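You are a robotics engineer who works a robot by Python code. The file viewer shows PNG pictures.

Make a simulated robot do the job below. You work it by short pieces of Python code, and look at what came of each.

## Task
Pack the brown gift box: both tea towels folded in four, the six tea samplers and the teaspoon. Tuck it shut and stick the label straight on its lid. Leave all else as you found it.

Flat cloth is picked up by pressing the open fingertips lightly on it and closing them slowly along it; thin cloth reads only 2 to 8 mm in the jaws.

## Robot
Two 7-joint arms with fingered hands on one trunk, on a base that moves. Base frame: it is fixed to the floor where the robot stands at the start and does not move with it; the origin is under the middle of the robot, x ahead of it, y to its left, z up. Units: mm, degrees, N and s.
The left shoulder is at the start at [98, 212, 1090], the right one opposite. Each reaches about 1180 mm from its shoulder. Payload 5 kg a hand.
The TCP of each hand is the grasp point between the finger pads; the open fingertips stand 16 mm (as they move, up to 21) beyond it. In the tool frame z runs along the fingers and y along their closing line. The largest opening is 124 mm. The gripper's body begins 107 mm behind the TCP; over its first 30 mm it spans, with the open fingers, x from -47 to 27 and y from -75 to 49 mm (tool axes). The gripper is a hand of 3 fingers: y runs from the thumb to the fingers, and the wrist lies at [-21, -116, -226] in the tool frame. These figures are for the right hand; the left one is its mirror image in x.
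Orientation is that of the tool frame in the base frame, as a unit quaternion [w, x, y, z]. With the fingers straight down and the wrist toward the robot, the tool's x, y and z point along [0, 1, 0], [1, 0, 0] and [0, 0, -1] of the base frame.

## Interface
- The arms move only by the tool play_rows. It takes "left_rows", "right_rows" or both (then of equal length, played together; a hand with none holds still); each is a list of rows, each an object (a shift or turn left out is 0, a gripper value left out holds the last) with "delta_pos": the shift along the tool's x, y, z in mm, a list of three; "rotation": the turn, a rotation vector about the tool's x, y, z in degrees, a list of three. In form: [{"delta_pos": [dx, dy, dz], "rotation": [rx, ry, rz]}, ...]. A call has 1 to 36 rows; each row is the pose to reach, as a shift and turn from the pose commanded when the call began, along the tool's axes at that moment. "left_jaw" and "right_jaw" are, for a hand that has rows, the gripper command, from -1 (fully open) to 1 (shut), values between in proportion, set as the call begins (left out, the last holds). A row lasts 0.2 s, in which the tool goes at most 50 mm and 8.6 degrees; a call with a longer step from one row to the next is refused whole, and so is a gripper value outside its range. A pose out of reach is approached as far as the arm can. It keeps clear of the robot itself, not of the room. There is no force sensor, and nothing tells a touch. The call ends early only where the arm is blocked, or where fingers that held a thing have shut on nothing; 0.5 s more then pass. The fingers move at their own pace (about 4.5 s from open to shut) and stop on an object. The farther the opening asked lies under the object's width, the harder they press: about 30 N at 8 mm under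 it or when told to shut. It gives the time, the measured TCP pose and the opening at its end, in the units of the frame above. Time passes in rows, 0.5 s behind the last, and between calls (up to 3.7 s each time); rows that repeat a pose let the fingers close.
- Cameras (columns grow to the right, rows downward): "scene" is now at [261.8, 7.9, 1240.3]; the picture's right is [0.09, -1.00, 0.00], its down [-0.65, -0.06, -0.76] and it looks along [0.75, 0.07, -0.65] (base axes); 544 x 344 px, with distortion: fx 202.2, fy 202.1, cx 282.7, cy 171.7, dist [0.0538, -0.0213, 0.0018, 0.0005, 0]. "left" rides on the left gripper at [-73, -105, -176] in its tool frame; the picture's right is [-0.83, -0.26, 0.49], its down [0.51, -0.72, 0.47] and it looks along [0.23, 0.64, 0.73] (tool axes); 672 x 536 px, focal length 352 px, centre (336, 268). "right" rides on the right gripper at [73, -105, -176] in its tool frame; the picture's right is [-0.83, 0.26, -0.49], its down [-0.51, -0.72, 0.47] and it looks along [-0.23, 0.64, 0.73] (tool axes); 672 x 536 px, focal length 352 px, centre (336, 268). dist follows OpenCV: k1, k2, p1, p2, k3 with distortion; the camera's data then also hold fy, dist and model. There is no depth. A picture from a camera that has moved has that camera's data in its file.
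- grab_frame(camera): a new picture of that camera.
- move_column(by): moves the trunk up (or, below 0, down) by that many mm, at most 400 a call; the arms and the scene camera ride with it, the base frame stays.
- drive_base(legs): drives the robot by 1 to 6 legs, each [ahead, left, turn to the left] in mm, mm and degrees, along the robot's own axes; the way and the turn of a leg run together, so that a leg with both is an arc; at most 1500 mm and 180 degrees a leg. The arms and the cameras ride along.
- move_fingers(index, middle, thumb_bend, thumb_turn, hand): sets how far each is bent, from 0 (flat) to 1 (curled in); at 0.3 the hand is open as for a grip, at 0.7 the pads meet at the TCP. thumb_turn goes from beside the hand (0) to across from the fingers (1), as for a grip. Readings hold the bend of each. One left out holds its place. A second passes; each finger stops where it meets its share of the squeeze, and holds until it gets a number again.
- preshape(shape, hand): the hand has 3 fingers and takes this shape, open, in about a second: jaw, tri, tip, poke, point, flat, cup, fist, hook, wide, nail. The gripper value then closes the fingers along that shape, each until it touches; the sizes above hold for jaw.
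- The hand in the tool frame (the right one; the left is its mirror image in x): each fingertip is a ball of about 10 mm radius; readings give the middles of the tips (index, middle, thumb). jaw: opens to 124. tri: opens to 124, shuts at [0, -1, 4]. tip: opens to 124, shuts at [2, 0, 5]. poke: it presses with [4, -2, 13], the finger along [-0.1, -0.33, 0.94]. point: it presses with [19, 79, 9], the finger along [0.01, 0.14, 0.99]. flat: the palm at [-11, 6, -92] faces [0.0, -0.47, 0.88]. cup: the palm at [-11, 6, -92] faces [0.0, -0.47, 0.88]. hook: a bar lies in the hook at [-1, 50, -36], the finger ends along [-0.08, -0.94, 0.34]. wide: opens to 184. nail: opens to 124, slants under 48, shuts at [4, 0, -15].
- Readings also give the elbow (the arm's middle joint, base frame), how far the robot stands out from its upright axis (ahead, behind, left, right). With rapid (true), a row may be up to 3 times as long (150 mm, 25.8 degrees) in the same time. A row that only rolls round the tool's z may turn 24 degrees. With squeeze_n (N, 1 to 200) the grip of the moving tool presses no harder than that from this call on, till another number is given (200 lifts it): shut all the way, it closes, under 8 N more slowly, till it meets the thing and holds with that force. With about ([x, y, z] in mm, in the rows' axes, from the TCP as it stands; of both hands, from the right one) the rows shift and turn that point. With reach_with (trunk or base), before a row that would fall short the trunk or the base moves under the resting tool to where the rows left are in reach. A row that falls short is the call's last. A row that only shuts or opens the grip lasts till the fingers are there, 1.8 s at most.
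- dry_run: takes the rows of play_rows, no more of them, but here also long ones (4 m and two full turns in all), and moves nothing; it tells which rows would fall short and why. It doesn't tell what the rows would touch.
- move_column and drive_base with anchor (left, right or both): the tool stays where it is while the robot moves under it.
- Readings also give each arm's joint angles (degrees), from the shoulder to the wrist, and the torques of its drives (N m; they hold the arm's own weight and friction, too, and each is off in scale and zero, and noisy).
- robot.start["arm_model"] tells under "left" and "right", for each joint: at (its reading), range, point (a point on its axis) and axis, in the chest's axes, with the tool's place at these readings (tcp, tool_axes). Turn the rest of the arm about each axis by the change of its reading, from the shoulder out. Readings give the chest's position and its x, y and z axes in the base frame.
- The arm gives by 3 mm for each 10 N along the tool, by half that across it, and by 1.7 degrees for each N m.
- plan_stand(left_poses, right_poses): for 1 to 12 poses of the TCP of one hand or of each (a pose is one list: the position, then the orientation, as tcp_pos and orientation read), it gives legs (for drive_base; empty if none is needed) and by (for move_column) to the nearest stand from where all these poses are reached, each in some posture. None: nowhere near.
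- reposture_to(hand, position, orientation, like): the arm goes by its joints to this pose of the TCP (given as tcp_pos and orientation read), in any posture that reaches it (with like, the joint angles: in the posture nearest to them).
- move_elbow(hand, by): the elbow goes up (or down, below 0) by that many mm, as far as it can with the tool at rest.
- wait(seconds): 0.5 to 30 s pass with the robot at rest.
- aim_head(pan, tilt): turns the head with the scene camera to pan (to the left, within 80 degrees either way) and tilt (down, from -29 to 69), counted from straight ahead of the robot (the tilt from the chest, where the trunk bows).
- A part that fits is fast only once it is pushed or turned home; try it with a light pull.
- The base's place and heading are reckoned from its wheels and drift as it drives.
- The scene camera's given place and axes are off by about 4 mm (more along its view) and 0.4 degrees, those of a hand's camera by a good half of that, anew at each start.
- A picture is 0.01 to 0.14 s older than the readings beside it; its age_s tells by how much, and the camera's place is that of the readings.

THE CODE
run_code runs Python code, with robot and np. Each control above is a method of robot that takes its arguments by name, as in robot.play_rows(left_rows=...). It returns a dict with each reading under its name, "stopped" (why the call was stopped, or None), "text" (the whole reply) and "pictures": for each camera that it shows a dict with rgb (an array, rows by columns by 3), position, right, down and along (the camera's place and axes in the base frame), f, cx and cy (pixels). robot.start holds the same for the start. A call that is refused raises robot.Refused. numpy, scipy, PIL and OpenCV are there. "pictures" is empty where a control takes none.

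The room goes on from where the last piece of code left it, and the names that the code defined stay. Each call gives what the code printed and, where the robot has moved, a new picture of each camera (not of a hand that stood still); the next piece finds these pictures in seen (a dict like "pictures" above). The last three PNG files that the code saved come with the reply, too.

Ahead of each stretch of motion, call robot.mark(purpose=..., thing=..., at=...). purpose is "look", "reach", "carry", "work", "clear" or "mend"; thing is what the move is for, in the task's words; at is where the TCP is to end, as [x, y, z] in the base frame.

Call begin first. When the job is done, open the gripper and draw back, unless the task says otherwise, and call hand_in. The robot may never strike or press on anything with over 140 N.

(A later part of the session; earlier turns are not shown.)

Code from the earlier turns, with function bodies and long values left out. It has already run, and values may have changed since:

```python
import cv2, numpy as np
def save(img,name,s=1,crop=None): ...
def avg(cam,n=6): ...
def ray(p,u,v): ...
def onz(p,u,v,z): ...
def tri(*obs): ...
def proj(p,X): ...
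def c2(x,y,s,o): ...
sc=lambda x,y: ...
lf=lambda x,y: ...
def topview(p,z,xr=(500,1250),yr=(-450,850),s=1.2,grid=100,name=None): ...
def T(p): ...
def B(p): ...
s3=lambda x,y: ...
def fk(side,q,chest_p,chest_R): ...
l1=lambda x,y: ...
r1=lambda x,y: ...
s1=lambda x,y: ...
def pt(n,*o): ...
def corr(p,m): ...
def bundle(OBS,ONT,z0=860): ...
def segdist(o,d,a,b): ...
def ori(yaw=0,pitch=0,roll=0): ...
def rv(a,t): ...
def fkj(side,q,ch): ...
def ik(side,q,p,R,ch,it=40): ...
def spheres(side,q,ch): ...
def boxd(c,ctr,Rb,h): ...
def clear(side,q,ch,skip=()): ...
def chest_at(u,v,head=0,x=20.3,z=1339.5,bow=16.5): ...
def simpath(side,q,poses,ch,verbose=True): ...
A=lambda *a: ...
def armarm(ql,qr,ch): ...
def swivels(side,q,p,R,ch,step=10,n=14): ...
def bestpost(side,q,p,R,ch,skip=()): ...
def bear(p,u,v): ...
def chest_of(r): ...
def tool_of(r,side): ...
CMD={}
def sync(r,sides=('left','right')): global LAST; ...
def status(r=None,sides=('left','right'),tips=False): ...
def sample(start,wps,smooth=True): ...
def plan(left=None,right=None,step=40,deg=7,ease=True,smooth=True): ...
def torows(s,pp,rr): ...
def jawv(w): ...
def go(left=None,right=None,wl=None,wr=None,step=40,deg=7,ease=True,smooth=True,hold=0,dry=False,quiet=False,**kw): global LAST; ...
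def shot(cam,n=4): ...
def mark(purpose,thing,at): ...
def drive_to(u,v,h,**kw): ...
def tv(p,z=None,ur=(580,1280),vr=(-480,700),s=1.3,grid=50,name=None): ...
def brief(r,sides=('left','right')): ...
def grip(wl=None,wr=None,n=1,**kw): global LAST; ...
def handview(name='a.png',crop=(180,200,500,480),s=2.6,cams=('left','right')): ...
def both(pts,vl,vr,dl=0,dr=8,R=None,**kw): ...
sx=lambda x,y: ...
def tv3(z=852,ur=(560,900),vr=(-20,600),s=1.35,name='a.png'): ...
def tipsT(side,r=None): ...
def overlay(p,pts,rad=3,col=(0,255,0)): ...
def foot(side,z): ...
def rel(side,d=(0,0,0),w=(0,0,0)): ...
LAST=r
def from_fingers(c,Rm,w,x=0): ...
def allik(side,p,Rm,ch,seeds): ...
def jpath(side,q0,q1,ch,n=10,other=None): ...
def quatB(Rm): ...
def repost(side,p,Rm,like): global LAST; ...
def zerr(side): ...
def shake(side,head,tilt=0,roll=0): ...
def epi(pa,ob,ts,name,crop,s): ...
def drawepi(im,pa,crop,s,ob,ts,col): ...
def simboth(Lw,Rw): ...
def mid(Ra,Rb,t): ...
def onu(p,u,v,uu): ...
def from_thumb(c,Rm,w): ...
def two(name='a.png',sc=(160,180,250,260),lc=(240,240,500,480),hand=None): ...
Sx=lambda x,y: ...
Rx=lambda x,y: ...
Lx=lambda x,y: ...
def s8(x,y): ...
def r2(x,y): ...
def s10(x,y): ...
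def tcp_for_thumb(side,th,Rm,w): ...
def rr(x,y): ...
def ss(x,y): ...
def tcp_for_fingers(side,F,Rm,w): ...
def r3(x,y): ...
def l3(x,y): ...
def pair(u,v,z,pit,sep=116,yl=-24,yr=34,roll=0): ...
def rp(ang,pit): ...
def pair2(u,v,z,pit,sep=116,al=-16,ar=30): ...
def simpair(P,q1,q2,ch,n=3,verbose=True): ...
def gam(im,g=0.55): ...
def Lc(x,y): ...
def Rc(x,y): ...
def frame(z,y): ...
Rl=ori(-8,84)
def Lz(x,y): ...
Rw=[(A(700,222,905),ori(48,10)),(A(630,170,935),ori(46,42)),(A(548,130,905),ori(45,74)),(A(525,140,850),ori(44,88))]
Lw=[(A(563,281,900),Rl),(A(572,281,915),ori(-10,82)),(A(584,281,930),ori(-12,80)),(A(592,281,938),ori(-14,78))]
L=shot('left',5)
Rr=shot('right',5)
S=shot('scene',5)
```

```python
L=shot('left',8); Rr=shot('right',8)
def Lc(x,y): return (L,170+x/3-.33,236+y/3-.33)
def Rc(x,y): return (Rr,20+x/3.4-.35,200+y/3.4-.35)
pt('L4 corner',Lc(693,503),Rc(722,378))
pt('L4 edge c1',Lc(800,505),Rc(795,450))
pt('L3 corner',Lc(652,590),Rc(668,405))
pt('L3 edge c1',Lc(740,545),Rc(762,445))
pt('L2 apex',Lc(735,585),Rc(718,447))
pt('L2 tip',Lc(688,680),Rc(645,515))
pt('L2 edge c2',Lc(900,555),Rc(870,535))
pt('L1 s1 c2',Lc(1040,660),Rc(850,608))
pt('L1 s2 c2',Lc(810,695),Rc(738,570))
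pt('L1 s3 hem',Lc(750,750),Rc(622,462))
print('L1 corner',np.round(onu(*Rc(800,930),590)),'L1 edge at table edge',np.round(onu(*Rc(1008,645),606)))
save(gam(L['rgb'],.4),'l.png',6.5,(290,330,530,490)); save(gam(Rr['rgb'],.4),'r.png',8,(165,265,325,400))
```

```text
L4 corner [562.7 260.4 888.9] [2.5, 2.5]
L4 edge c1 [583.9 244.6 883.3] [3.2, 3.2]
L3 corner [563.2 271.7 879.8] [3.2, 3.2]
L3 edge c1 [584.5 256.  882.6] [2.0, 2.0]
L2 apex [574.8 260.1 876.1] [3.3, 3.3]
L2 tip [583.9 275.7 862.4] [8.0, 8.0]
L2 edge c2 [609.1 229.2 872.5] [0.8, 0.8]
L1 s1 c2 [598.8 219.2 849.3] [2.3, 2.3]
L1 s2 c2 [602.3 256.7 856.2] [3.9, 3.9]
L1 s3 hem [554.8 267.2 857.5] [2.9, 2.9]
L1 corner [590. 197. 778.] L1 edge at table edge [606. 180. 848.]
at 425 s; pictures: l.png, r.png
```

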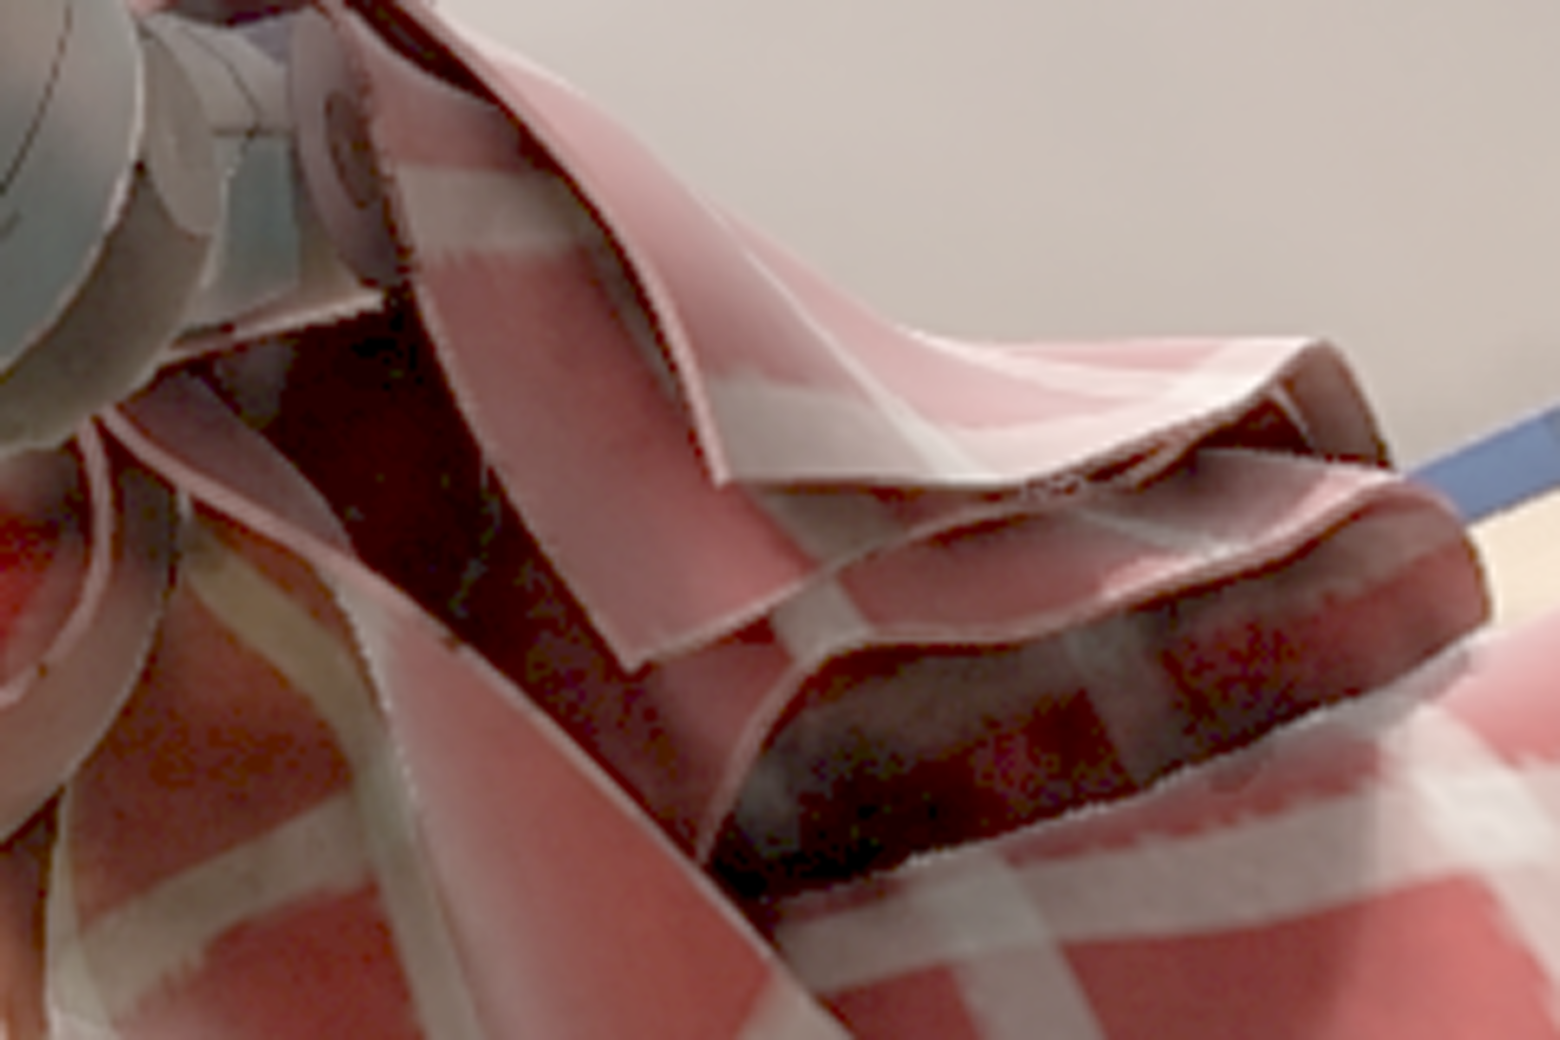

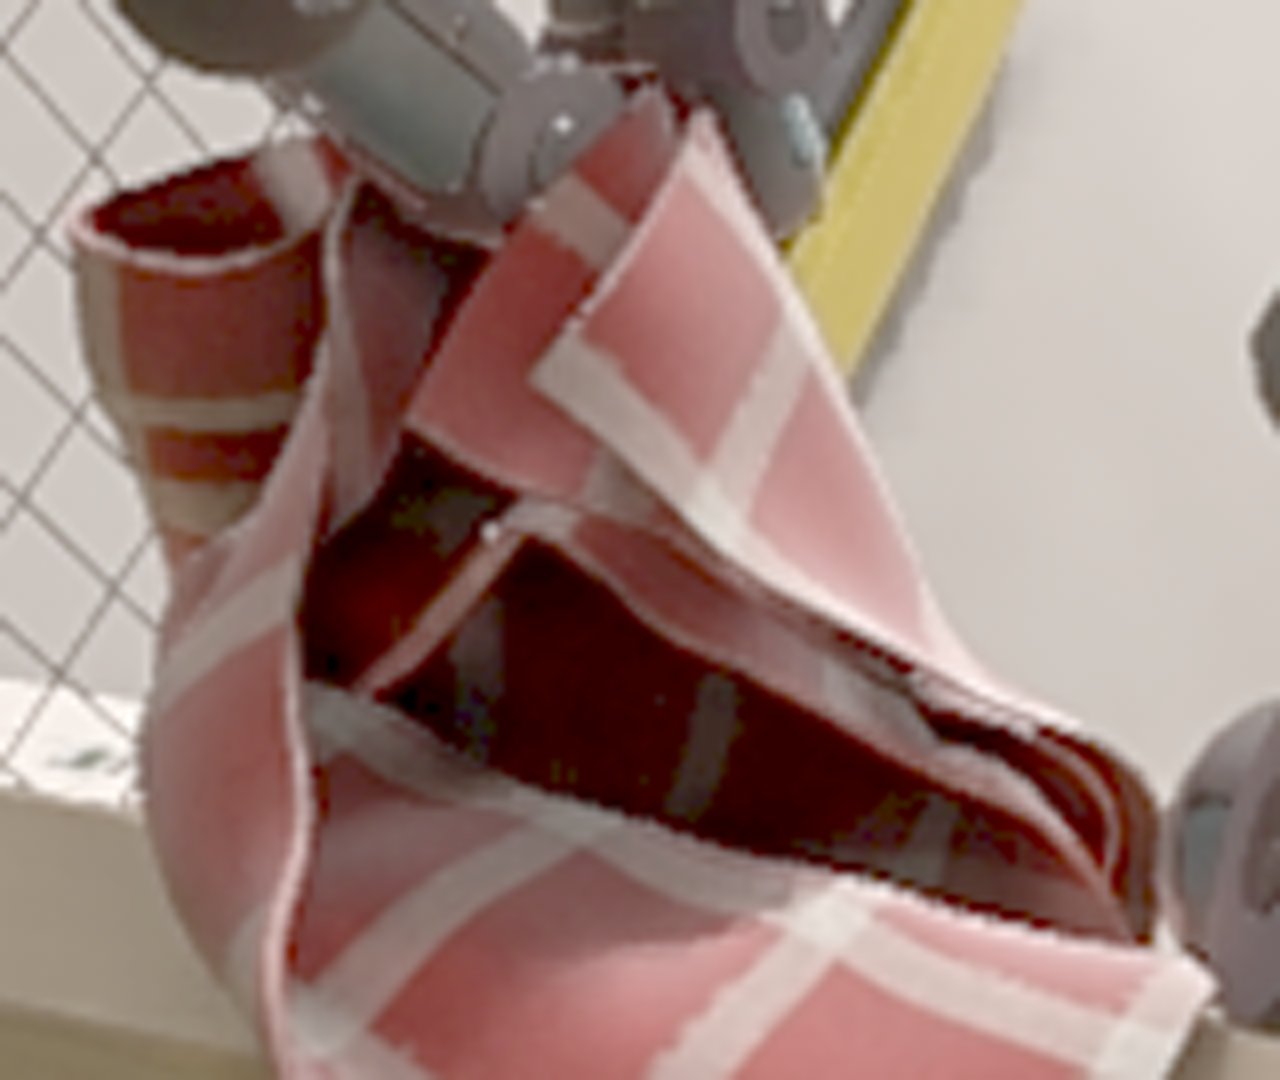

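```python
Rq=ori(48,94); w=30
Rw=[(tcp_for_thumb('right',p,Rq,w),Rq) for p in [(566,214,850),(588,240,857),(595,249,867)]]
simboth([CMD['left']]*3,Rw)
mark('mend','red tea towel',Rw[-1][0])
go(right=Rw,wr=w,step=14)
print(tipsT('right'),tipsT('left'))
L=shot('left',5); Rr=shot('right',5)
save(gam(L['rgb'],.45),'l.png',3.6,(230,270,590,536)); save(gam(Rr['rgb'],.45),'r.png',4,(150,200,450,480))
```

```text
left [592. 281. 938.] err 0 q [  2.  28.  -1. 106.  -2.  30.  31.] elb [-81. 338. 913.] {'table': (95, 'thumb'), 'fence': (293, 'fore'), 'sign': (352, 'thumb')}
right [562.  209.5 875.9] err 0 q [  55.   18.  -98.   80. -109.  -77.  144.] elb [ 396. -348.  966.] {'table': (73, 'thumb'), 'sign': (130, 'fore'), 'bfront': (373, 'fore')}
   gap (104, 'thumb', 'knuckle') sep 99
left [592. 281. 938.] err 0 q [  2.  28.  -1. 106.  -2.  30.  31.] elb [-81. 338. 913.] {'table': (95, 'thumb'), 'fence': (293, 'fore'), 'sign': (352, 'thumb')}
right [584.  235.5 882.9] err 0 q [  56.   15.  -97.   77. -108.  -76.  145.] elb [ 404. -323.  969.] {'table': (51, 'thumb'), 'sign': (113, 'fore'), 'bfront': (356, 'fore')}
   gap (81, 'thumb', 'knuckle') sep 72
left [592. 281. 938.] err 0 q [  2.  28.  -1. 106.  -2.  30.  31.] elb [-81. 338. 913.] {'table': (95, 'thumb'), 'fence': (293, 'fore'), 'sign': (352, 'thumb')}
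right [591.  244.5 892.9] err 0 q [  57.   14.  -97.   77. -108.  -75.  145.] elb [ 409. -317.  972.] {'table': (44, 'thumb'), 'sign': (107, 'fore'), 'bfront': (350, 'fore')}
   gap (74, 'thumb', 'knuckle') sep 58
t 427.4 stopped None base [39.7, -76.8, 20.9] chest [  41.5  -79.6 1339.2]
right tcp [589.8 244.  893.5] err [-1.2 -0.5  0.6] [-0.   0.2  0.2] w 30.2 elb [ 406.6 -319.4  970. ] q [  57.   14.  -96.   77. -108.  -74.  145.] {'sign': (108, 'fore'), 'bfront': (351, 'fore'), 'bleft': (351, 'fore')}
[[584.7 250.9 917.8]
 [602.9 236.5 918.6]
 [593.3 247.7 869.1]] [[595.4 273.  944.4]
 [601.9 295.2 941.1]
 [593.  280.2 927.7]]
at 428 s; pictures: scene, right, l.png, r.png
```

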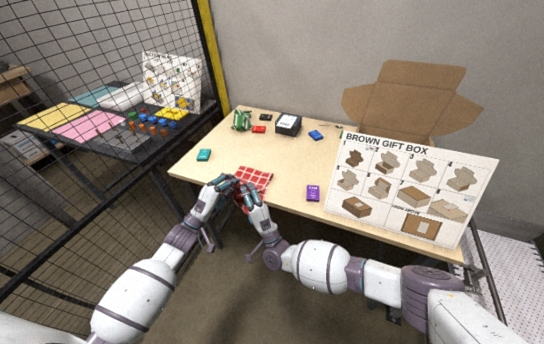

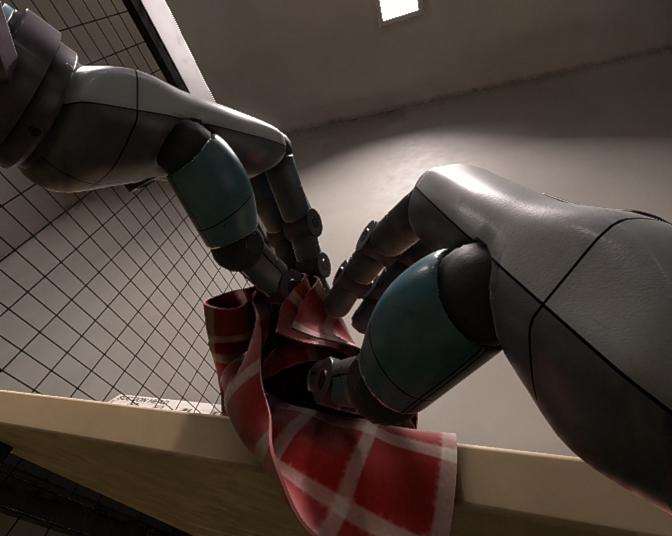

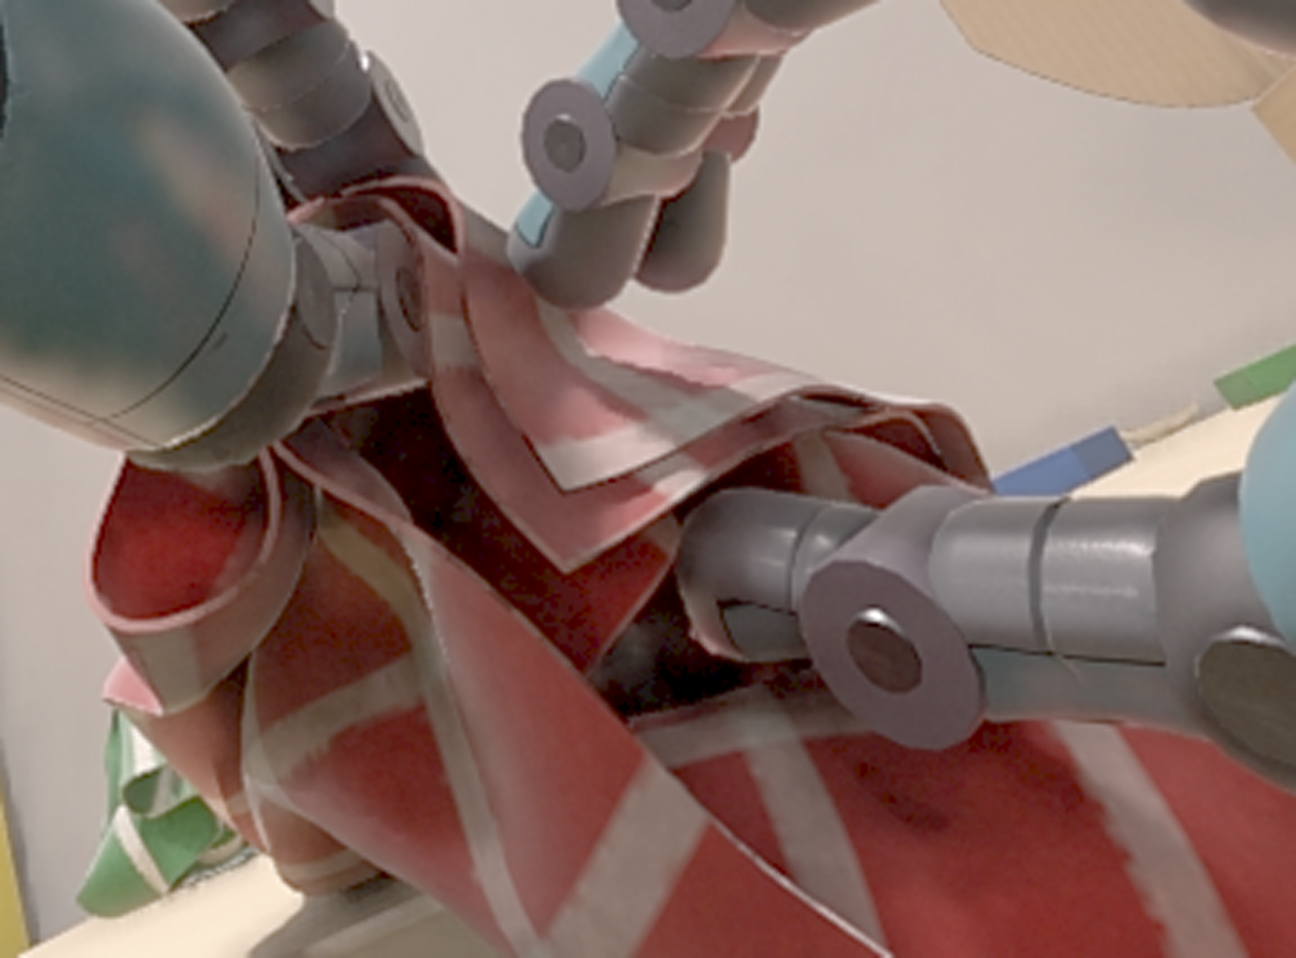

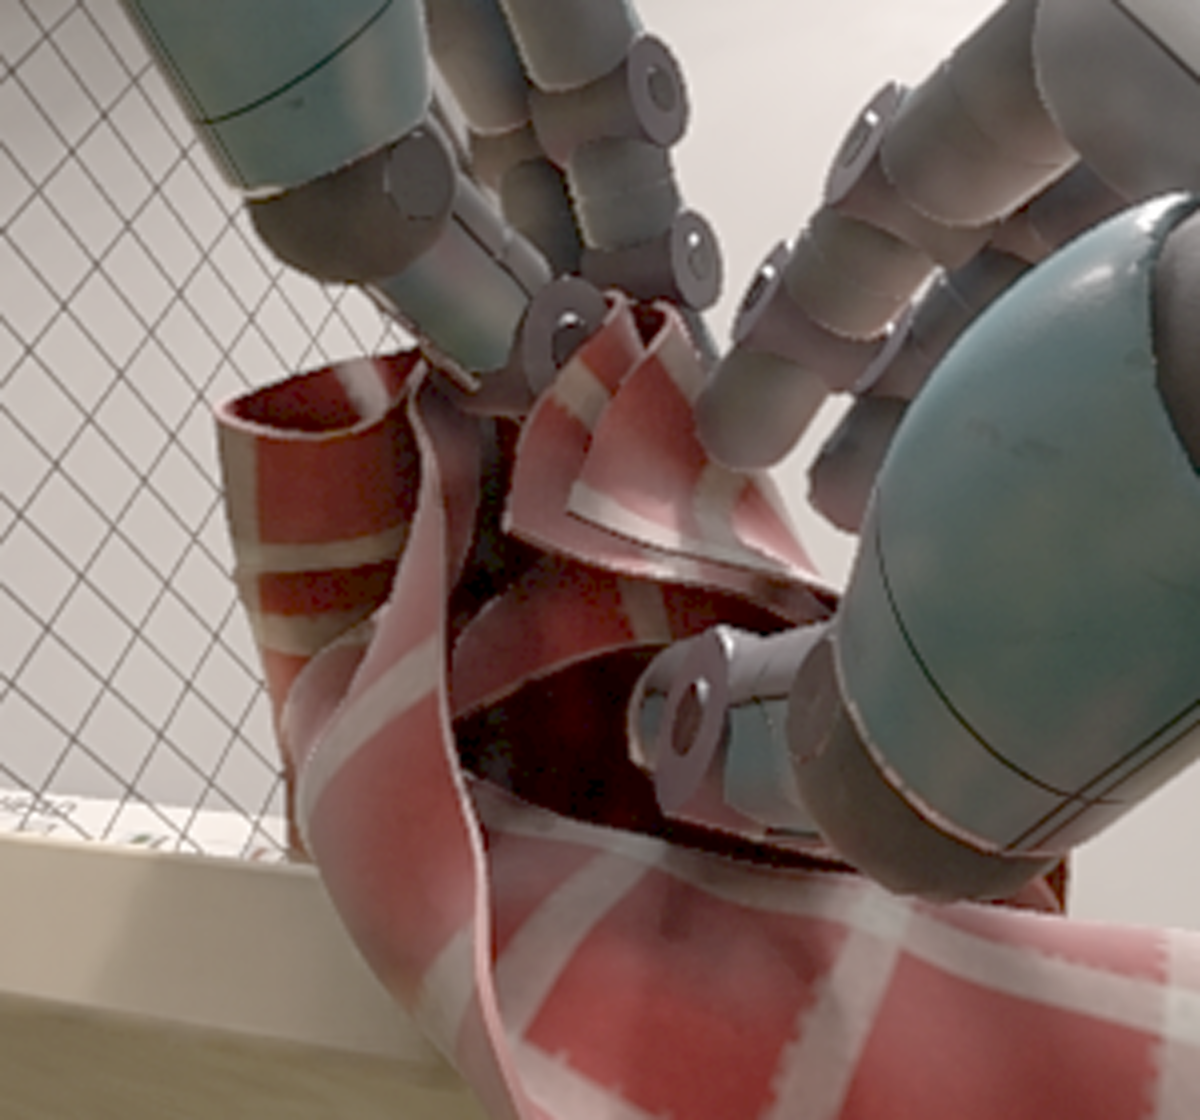

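```python
Rw=[(tcp_for_thumb('right',p,Rq,w),Rq) for p in [(587,243,864),(584,247,853),(590,261,855),(594,267,864)]]
simboth([CMD['left']]*4,Rw)
mark('mend','red tea towel',Rw[-1][0])
go(right=Rw,step=7)
print(tipsT('right'),tipsT('left'))
L=shot('left',5); Rr=shot('right',5)
save(gam(L['rgb'],.45),'l.png',3.6,(230,270,590,536)); save(gam(Rr['rgb'],.45),'r.png',4,(150,200,450,480))
```

```text
left [592. 281. 938.] err 0 q [  2.  28.  -1. 106.  -2.  30.  31.] elb [-81. 338. 913.] {'table': (95, 'thumb'), 'fence': (293, 'fore'), 'sign': (352, 'thumb')}
right [583.  238.5 889.9] err 0 q [  56.   15.  -96.   78. -109.  -75.  144.] elb [ 403. -324.  968.] {'table': (52, 'thumb'), 'sign': (114, 'fore'), 'bfront': (357, 'fore')}
   gap (78, 'thumb', 'knuckle') sep 65
left [592. 281. 938.] err 0 q [  2.  28.  -1. 106.  -2.  30.  31.] elb [-81. 338. 913.] {'table': (95, 'thumb'), 'fence': (293, 'fore'), 'sign': (352, 'thumb')}
right [580.  242.5 878.9] err 0 q [  56.   14.  -97.   76. -109.  -75.  145.] elb [ 399. -317.  964.] {'table': (55, 'thumb'), 'sign': (118, 'fore'), 'bfront': (361, 'fore')}
   gap (74, 'thumb', 'knuckle') sep 72
left [592. 281. 938.] err 0 q [  2.  28.  -1. 106.  -2.  30.  31.] elb [-81. 338. 913.] {'table': (95, 'thumb'), 'fence': (293, 'fore'), 'sign': (352, 'thumb')}
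right [586.  256.5 880.9] err 0 q [  56.   12.  -96.   74. -109.  -75.  146.] elb [ 401. -303.  964.] {'table': (49, 'thumb'), 'sign': (114, 'fore'), 'bfront': (357, 'fore')}
   gap (61, 'thumb', 'knuckle') sep 62
left [592. 281. 938.] err 0 q [  2.  28.  -1. 106.  -2.  30.  31.] elb [-81. 338. 913.] {'table': (95, 'thumb'), 'fence': (293, 'fore'), 'sign': (352, 'thumb')}
right [590.  262.5 889.9] err 0 q [  57.   12.  -96.   74. -108.  -74.  145.] elb [ 404. -300.  967.] {'table': (45, 'thumb'), 'sign': (110, 'fore'), 'bfront': (353, 'fore')}
   gap (57, 'thumb', 'knuckle') sep 52
t 430.2 stopped None base [39.7, -76.8, 20.9] chest [  40.7  -79.5 1340.1]
right tcp [587.7 260.7 888.3] err [-2.3 -1.9 -1.6] [-0.   0.1  0.3] w 30.1 elb [ 405.1 -300.7  970.1] q [  57.   12.  -97.   74. -108.  -75.  145.] {'sign': (110, 'fore'), 'bfront': (353, 'fore'), 'bleft': (353, 'fore')}
[[584.4 267.8 908.4]
 [600.8 253.1 913.5]
 [591.9 264.5 862.5]] [[596.7 275.3 945.5]
 [602.4 297.  942.8]
 [593.6 282.  929.3]]
at 430 s; pictures: scene, right, l.png, r.png
```

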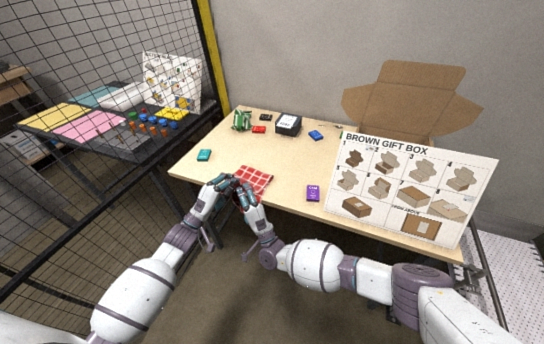

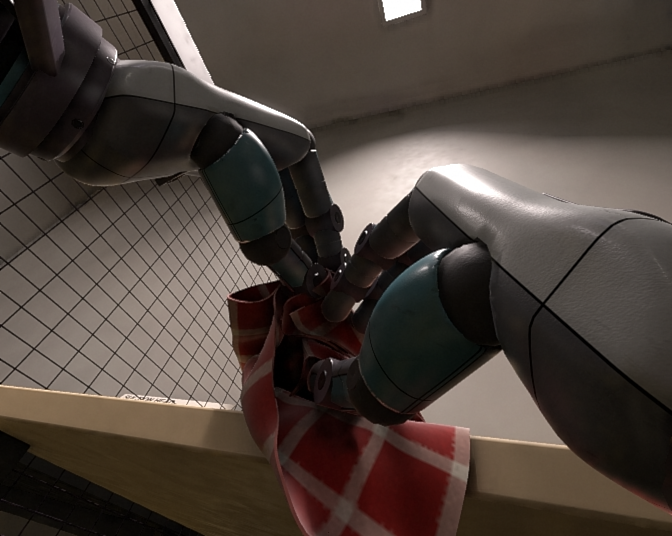

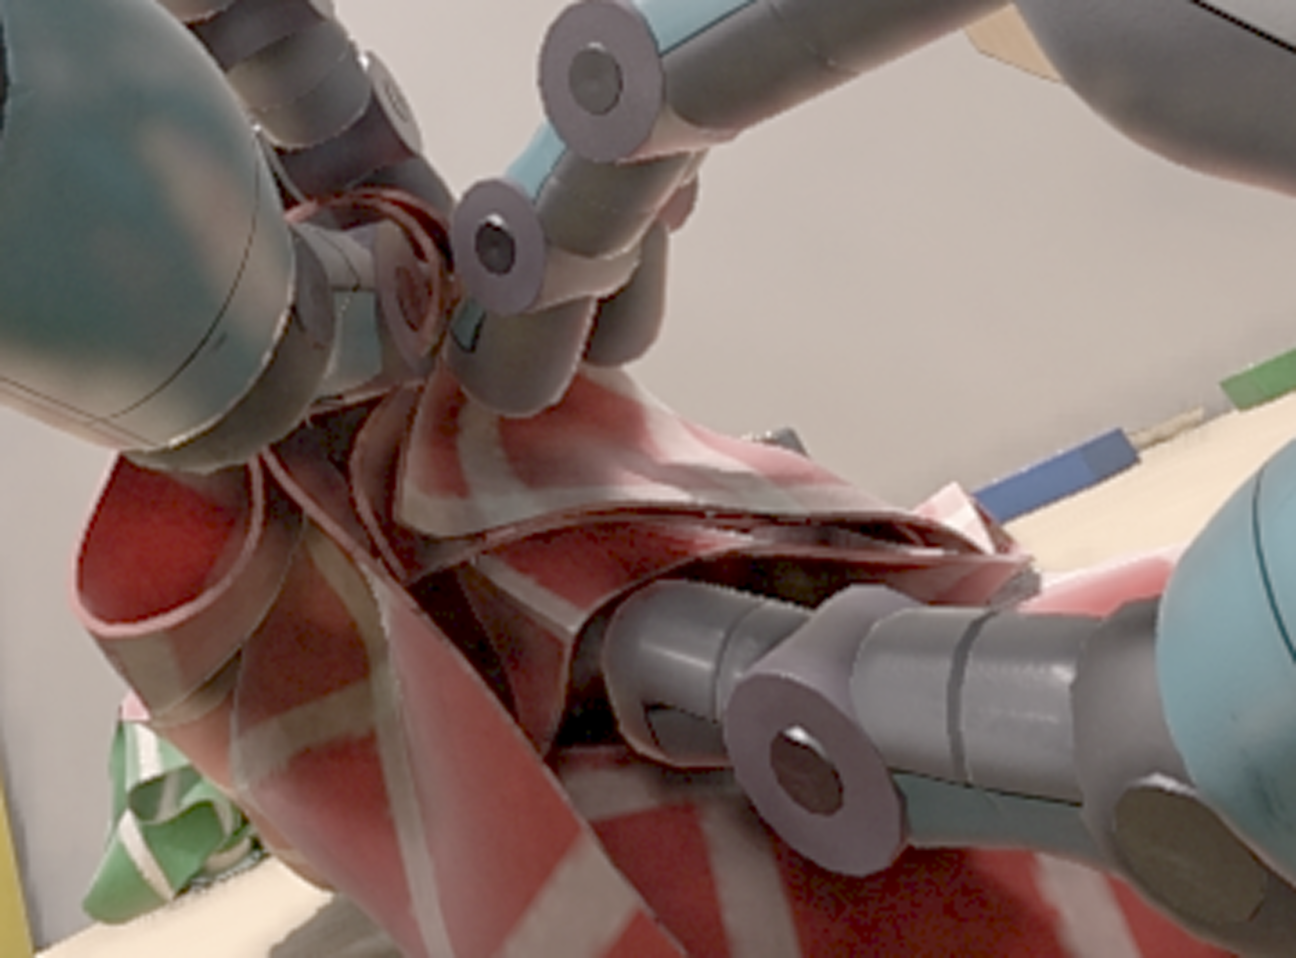

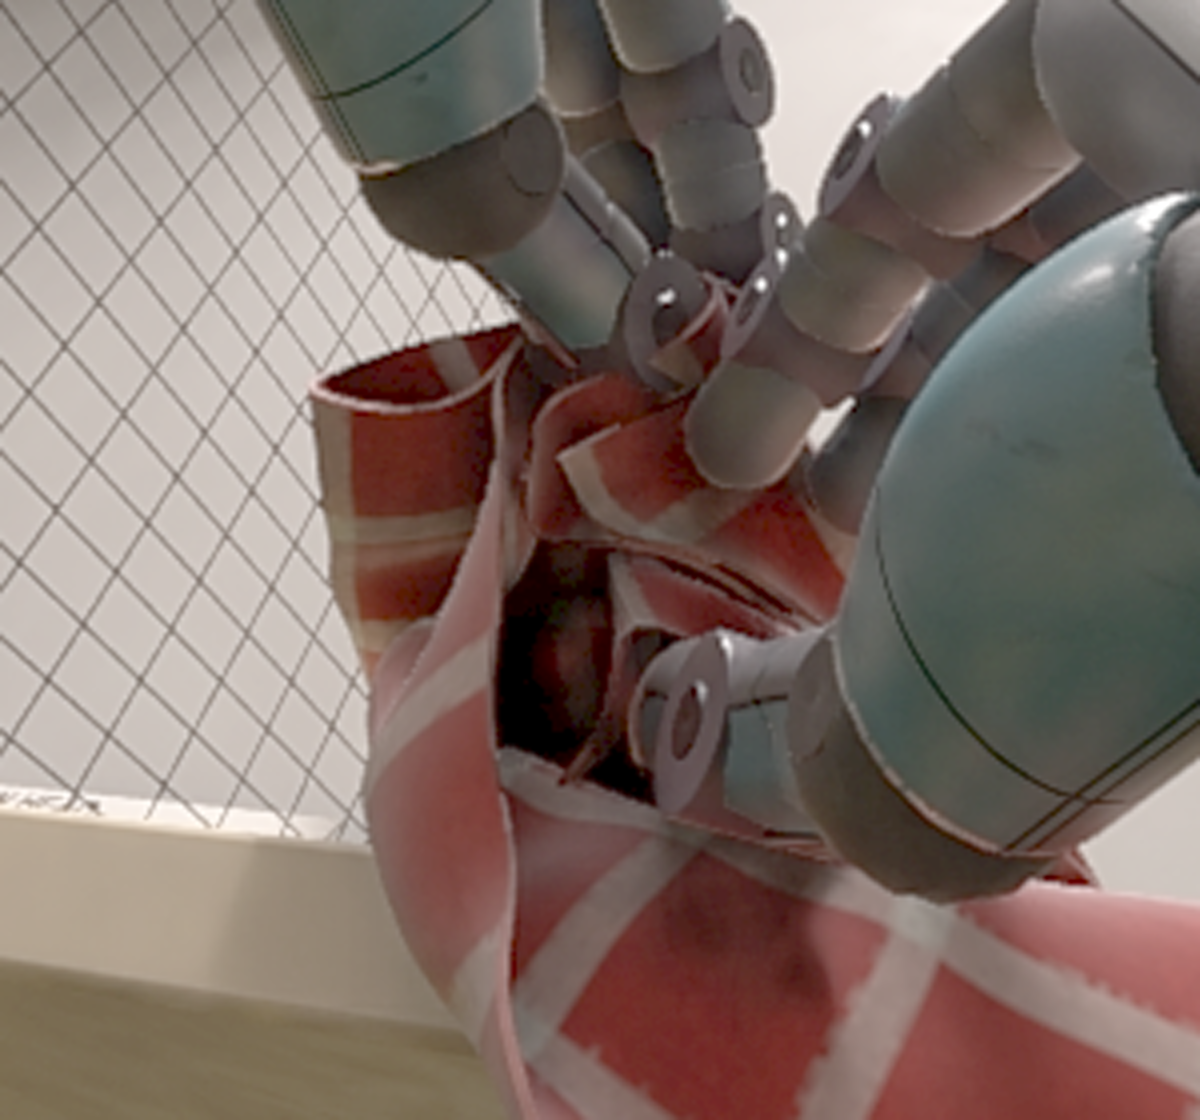

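```python
mark('mend','red tea towel',(596,292,968))
go(left=[(A(596,292,968),CMD['left'][1])],step=8)
print(tipsT('right'),tipsT('left'))
L=shot('left',5); Rr=shot('right',5)
save(gam(L['rgb'],.45),'l.png',3.6,(230,270,590,536)); save(gam(Rr['rgb'],.45),'r.png',4,(170,170,470,480))
```

```text
t 432.0 stopped None base [39.7, -76.8, 20.9] chest [  40.7  -79.5 1340.1]
left tcp [595.3 291.7 968.5] err [-0.7 -0.3  0.5] [ 0.1 -0.  -0.2] w 0.0 elb [-78.9 354.7 922.1] q [  2.  30.  -0. 108.  -1.  27.  32.] {'fence': (279, 'fore'), 'sign': (367, 'thumb'), 'disp': (477, 'knuckle')}
[[584.3 269.5 913.7]
 [602.4 254.7 911.5]
 [590.8 265.8 871.5]] [[600.4 284.1 974.3]
 [606.2 305.7 971.5]
 [597.3 290.8 958.1]]
at 434 s; pictures: scene, left, l.png, r.png
```

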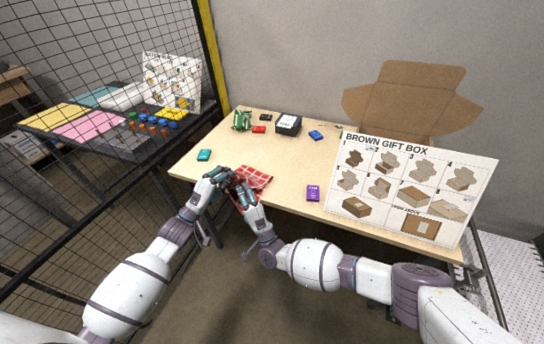

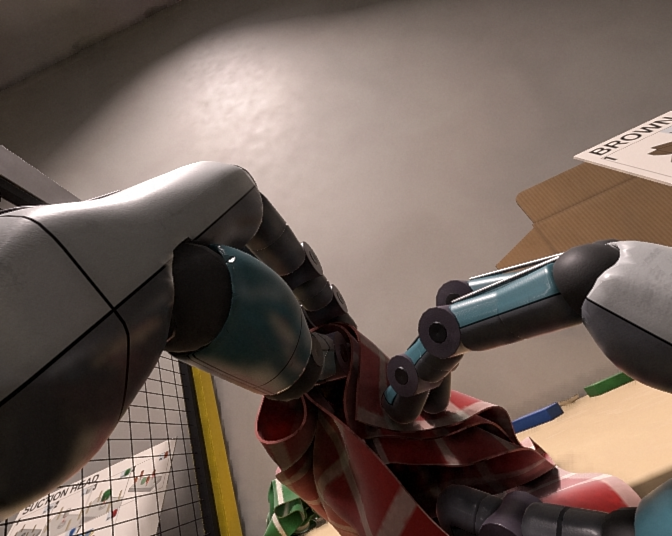

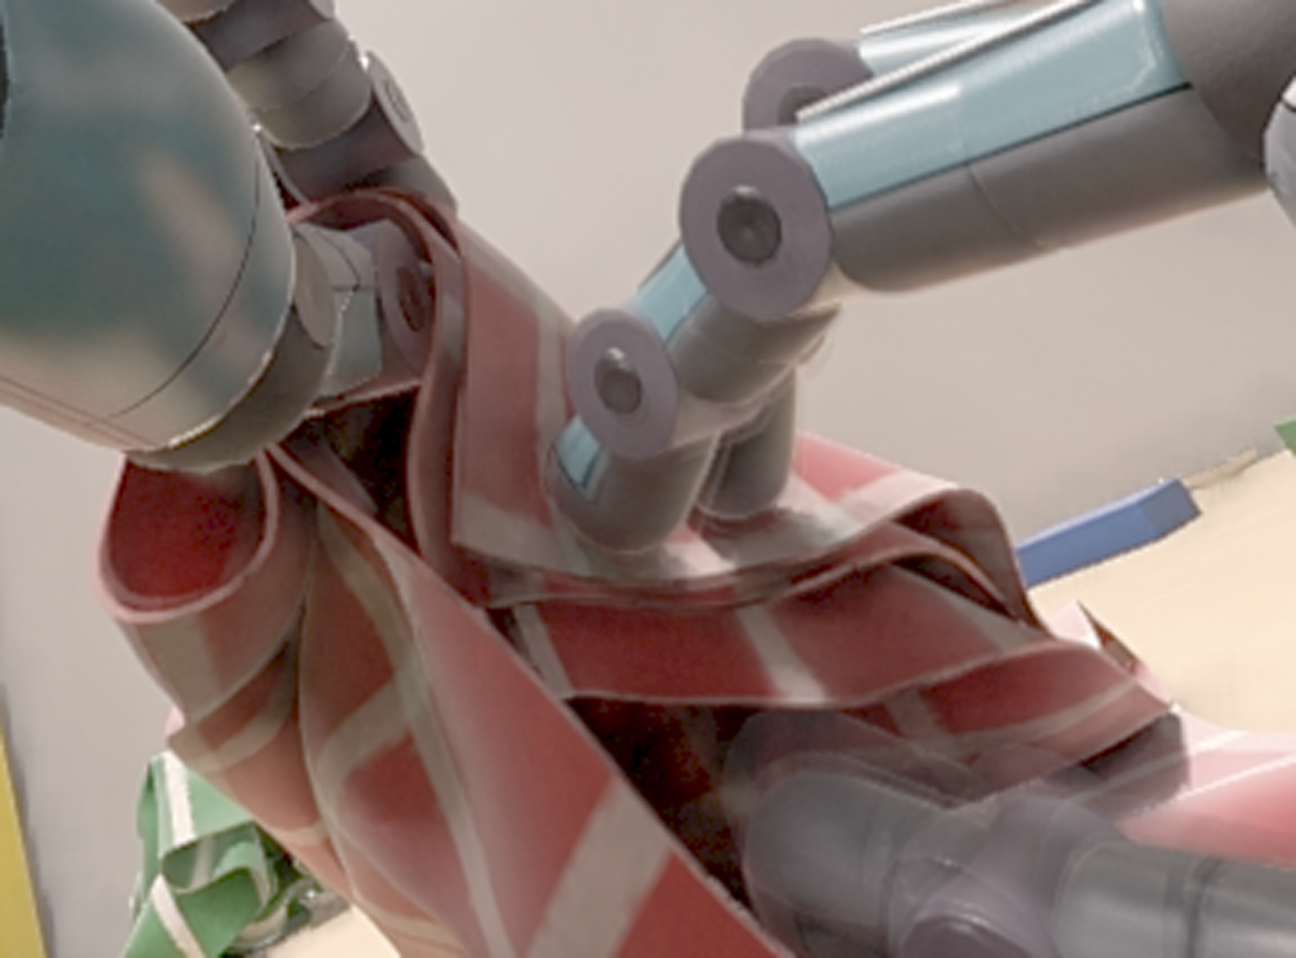

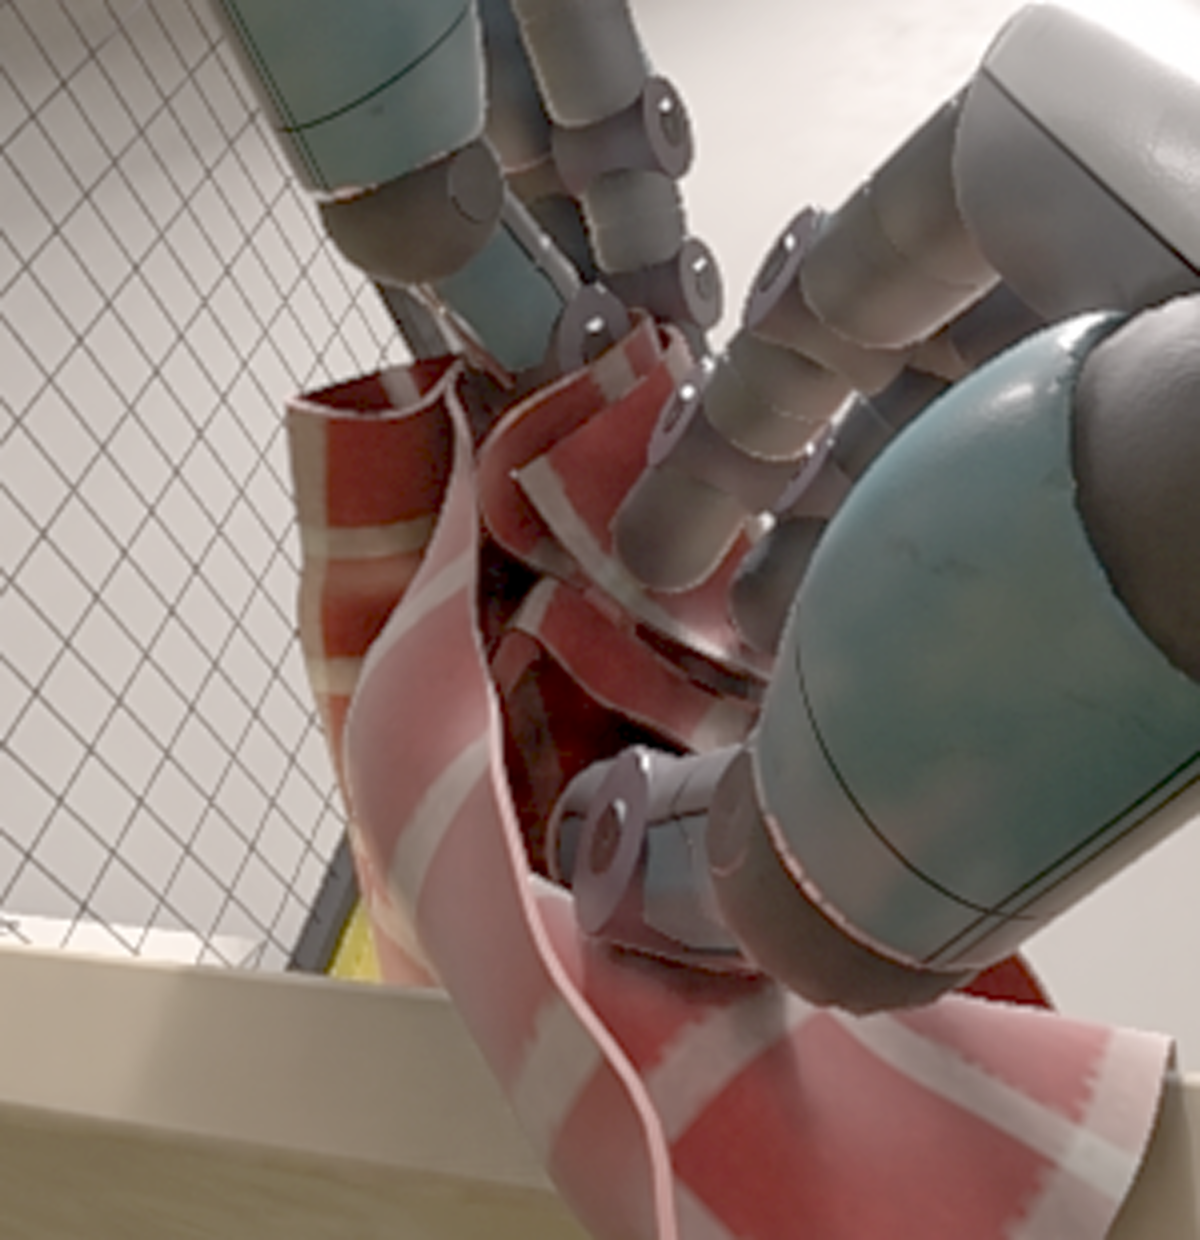

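```python
L=shot('left',6); Rr=shot('right',6)
def Lc(x,y): return (L,230+x/3.6-.36,270+y/3.6-.36)
def Rc(x,y): return (Rr,170+x/4-.37,170+y/4-.37)
pt('L2 c1',Lc(568,693),Rc(528,632))
pt('L2 c2',Lc(810,705),Rc(712,750))
pt('L4 corner',Lc(455,540),Rc(513,472))
pt('L3 c1',Lc(520,600),Rc(545,565))
r=robot.grab_frame(camera='right'); print([k for k in r.keys()][:40])
print(tipsT('right')); print(LAST['right_opening'] if 'right_opening' in LAST else [k for k in LAST if 'right' in k])
save(gam(L['rgb'],.45),'l.png',5,(300,350,540,536))
```

```text
L2 c1 [588.7 289.7 900.3] [2.5, 2.5]
L2 c2 [602.3 259.4 887.5] [1.4, 1.4]
L4 corner [573.3 294.3 922.3] [2.1, 2.1]
L3 c1 [587.2 290.6 913.3] [2.1, 2.1]
['stopped', 'text', 'taken', 'pictures']
[[584.3 269.5 913.7]
 [602.4 254.7 911.5]
 [590.8 265.8 871.5]]
['right_tcp_pos', 'right_orientation', 'right_gripper_width', 'right_shape', 'right_bend', 'right_fingertips', 'right_joint angles', 'right_joint torques', 'right_elbow']
at 439 s; pictures: l.png
```

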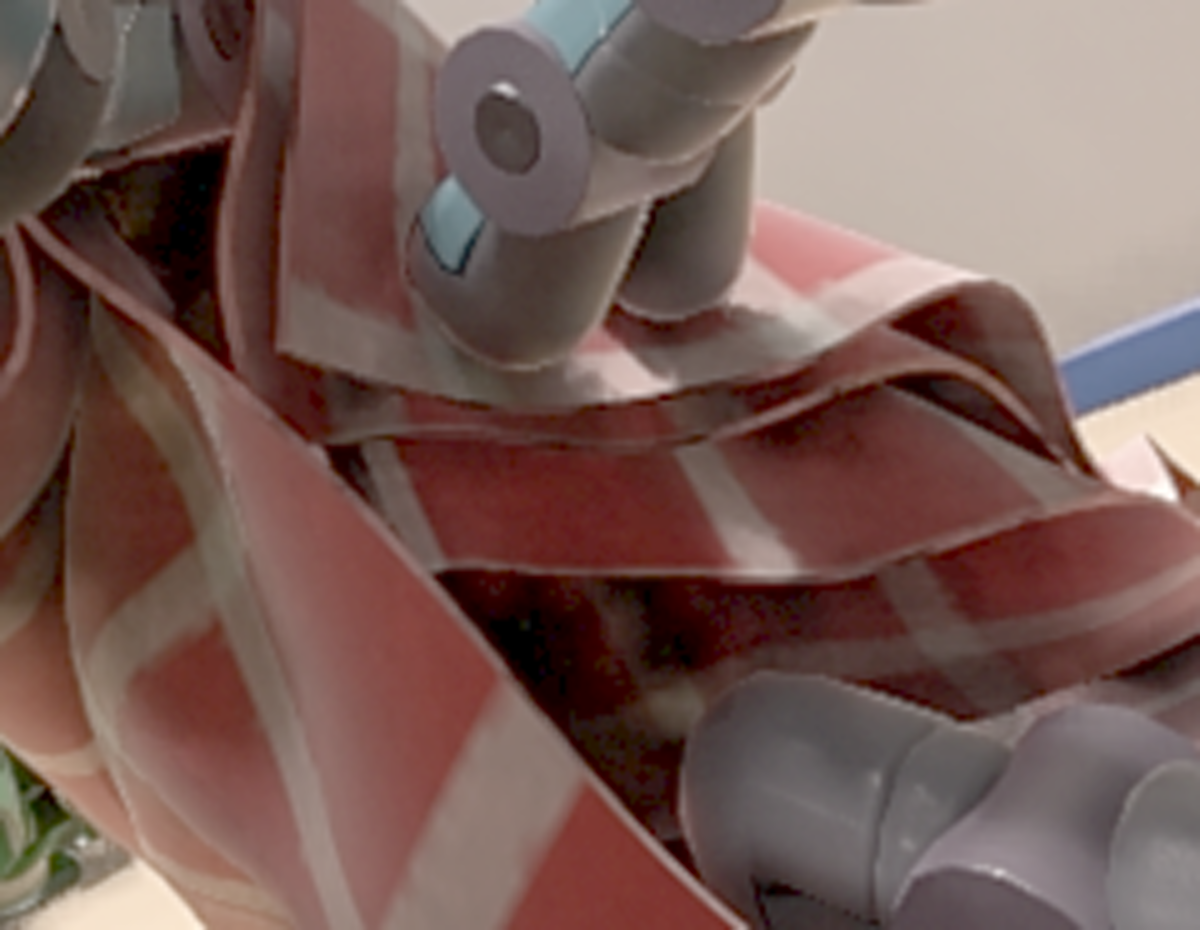

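```python
Rq2=ori(42,100)
Rw=[(tcp_for_thumb('right',(602,264,867),Rq2,30),Rq2),(tcp_for_thumb('right',(616,269,873),Rq2,26),Rq2)]
simboth([CMD['left']]*2,Rw)
mark('mend','red tea towel',Rw[-1][0])
go(right=Rw,wr=26,step=7)
print(tipsT('right'))
L=shot('left',4); Rr=shot('right',4)
save(gam(L['rgb'],.45),'l.png',5,(300,350,540,536)); save(gam(Rr['rgb'],.45),'r.png',4,(170,170,470,480))
```

```text
left [596. 292. 968.] err 0 q [  2.  29.  -0. 108.  -1.  27.  32.] elb [-78. 354. 921.] {'table': (108, 'thumb'), 'fence': (280, 'fore'), 'sign': (366, 'thumb')}
right [595.5 258.2 892.2] err 0 q [  55.    8.  -95.   68. -110.  -82.  143.] elb [ 390. -272.  958.] {'table': (41, 'thumb'), 'sign': (118, 'fore'), 'bfront': (362, 'fore')}
   gap (70, 'thumb', 'knuckle') sep 83
left [596. 292. 968.] err 0 q [  2.  29.  -0. 108.  -1.  27.  32.] elb [-78. 354. 921.] {'table': (108, 'thumb'), 'fence': (280, 'fore'), 'sign': (366, 'thumb')}
right [609.8 263.4 896.2] err 0 q [  56.    8.  -94.   67. -110.  -82.  144.] elb [ 395. -265.  962.] {'table': (27, 'thumb'), 'sign': (107, 'fore'), 'bfront': (352, 'fore')}
   gap (68, 'thumb', 'knuckle') sep 79
t 441.0 stopped None base [39.7, -76.8, 20.9] chest [  40.7  -79.6 1340.1]
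right tcp [609.1 263.2 896.8] err [-0.7 -0.2  0.6] [-0.1  0.   0. ] w 24.5 elb [ 394.9 -265.9  961. ] q [  56.    8.  -94.   67. -110.  -81.  144.] {'sign': (108, 'fore'), 'bfront': (352, 'fore'), 'bleft': (352, 'fore')}
[[604.5 269.9 919.1]
 [620.8 252.2 919.1]
 [615.6 268.6 874.2]]
at 443 s; pictures: scene, right, l.png, r.png
```

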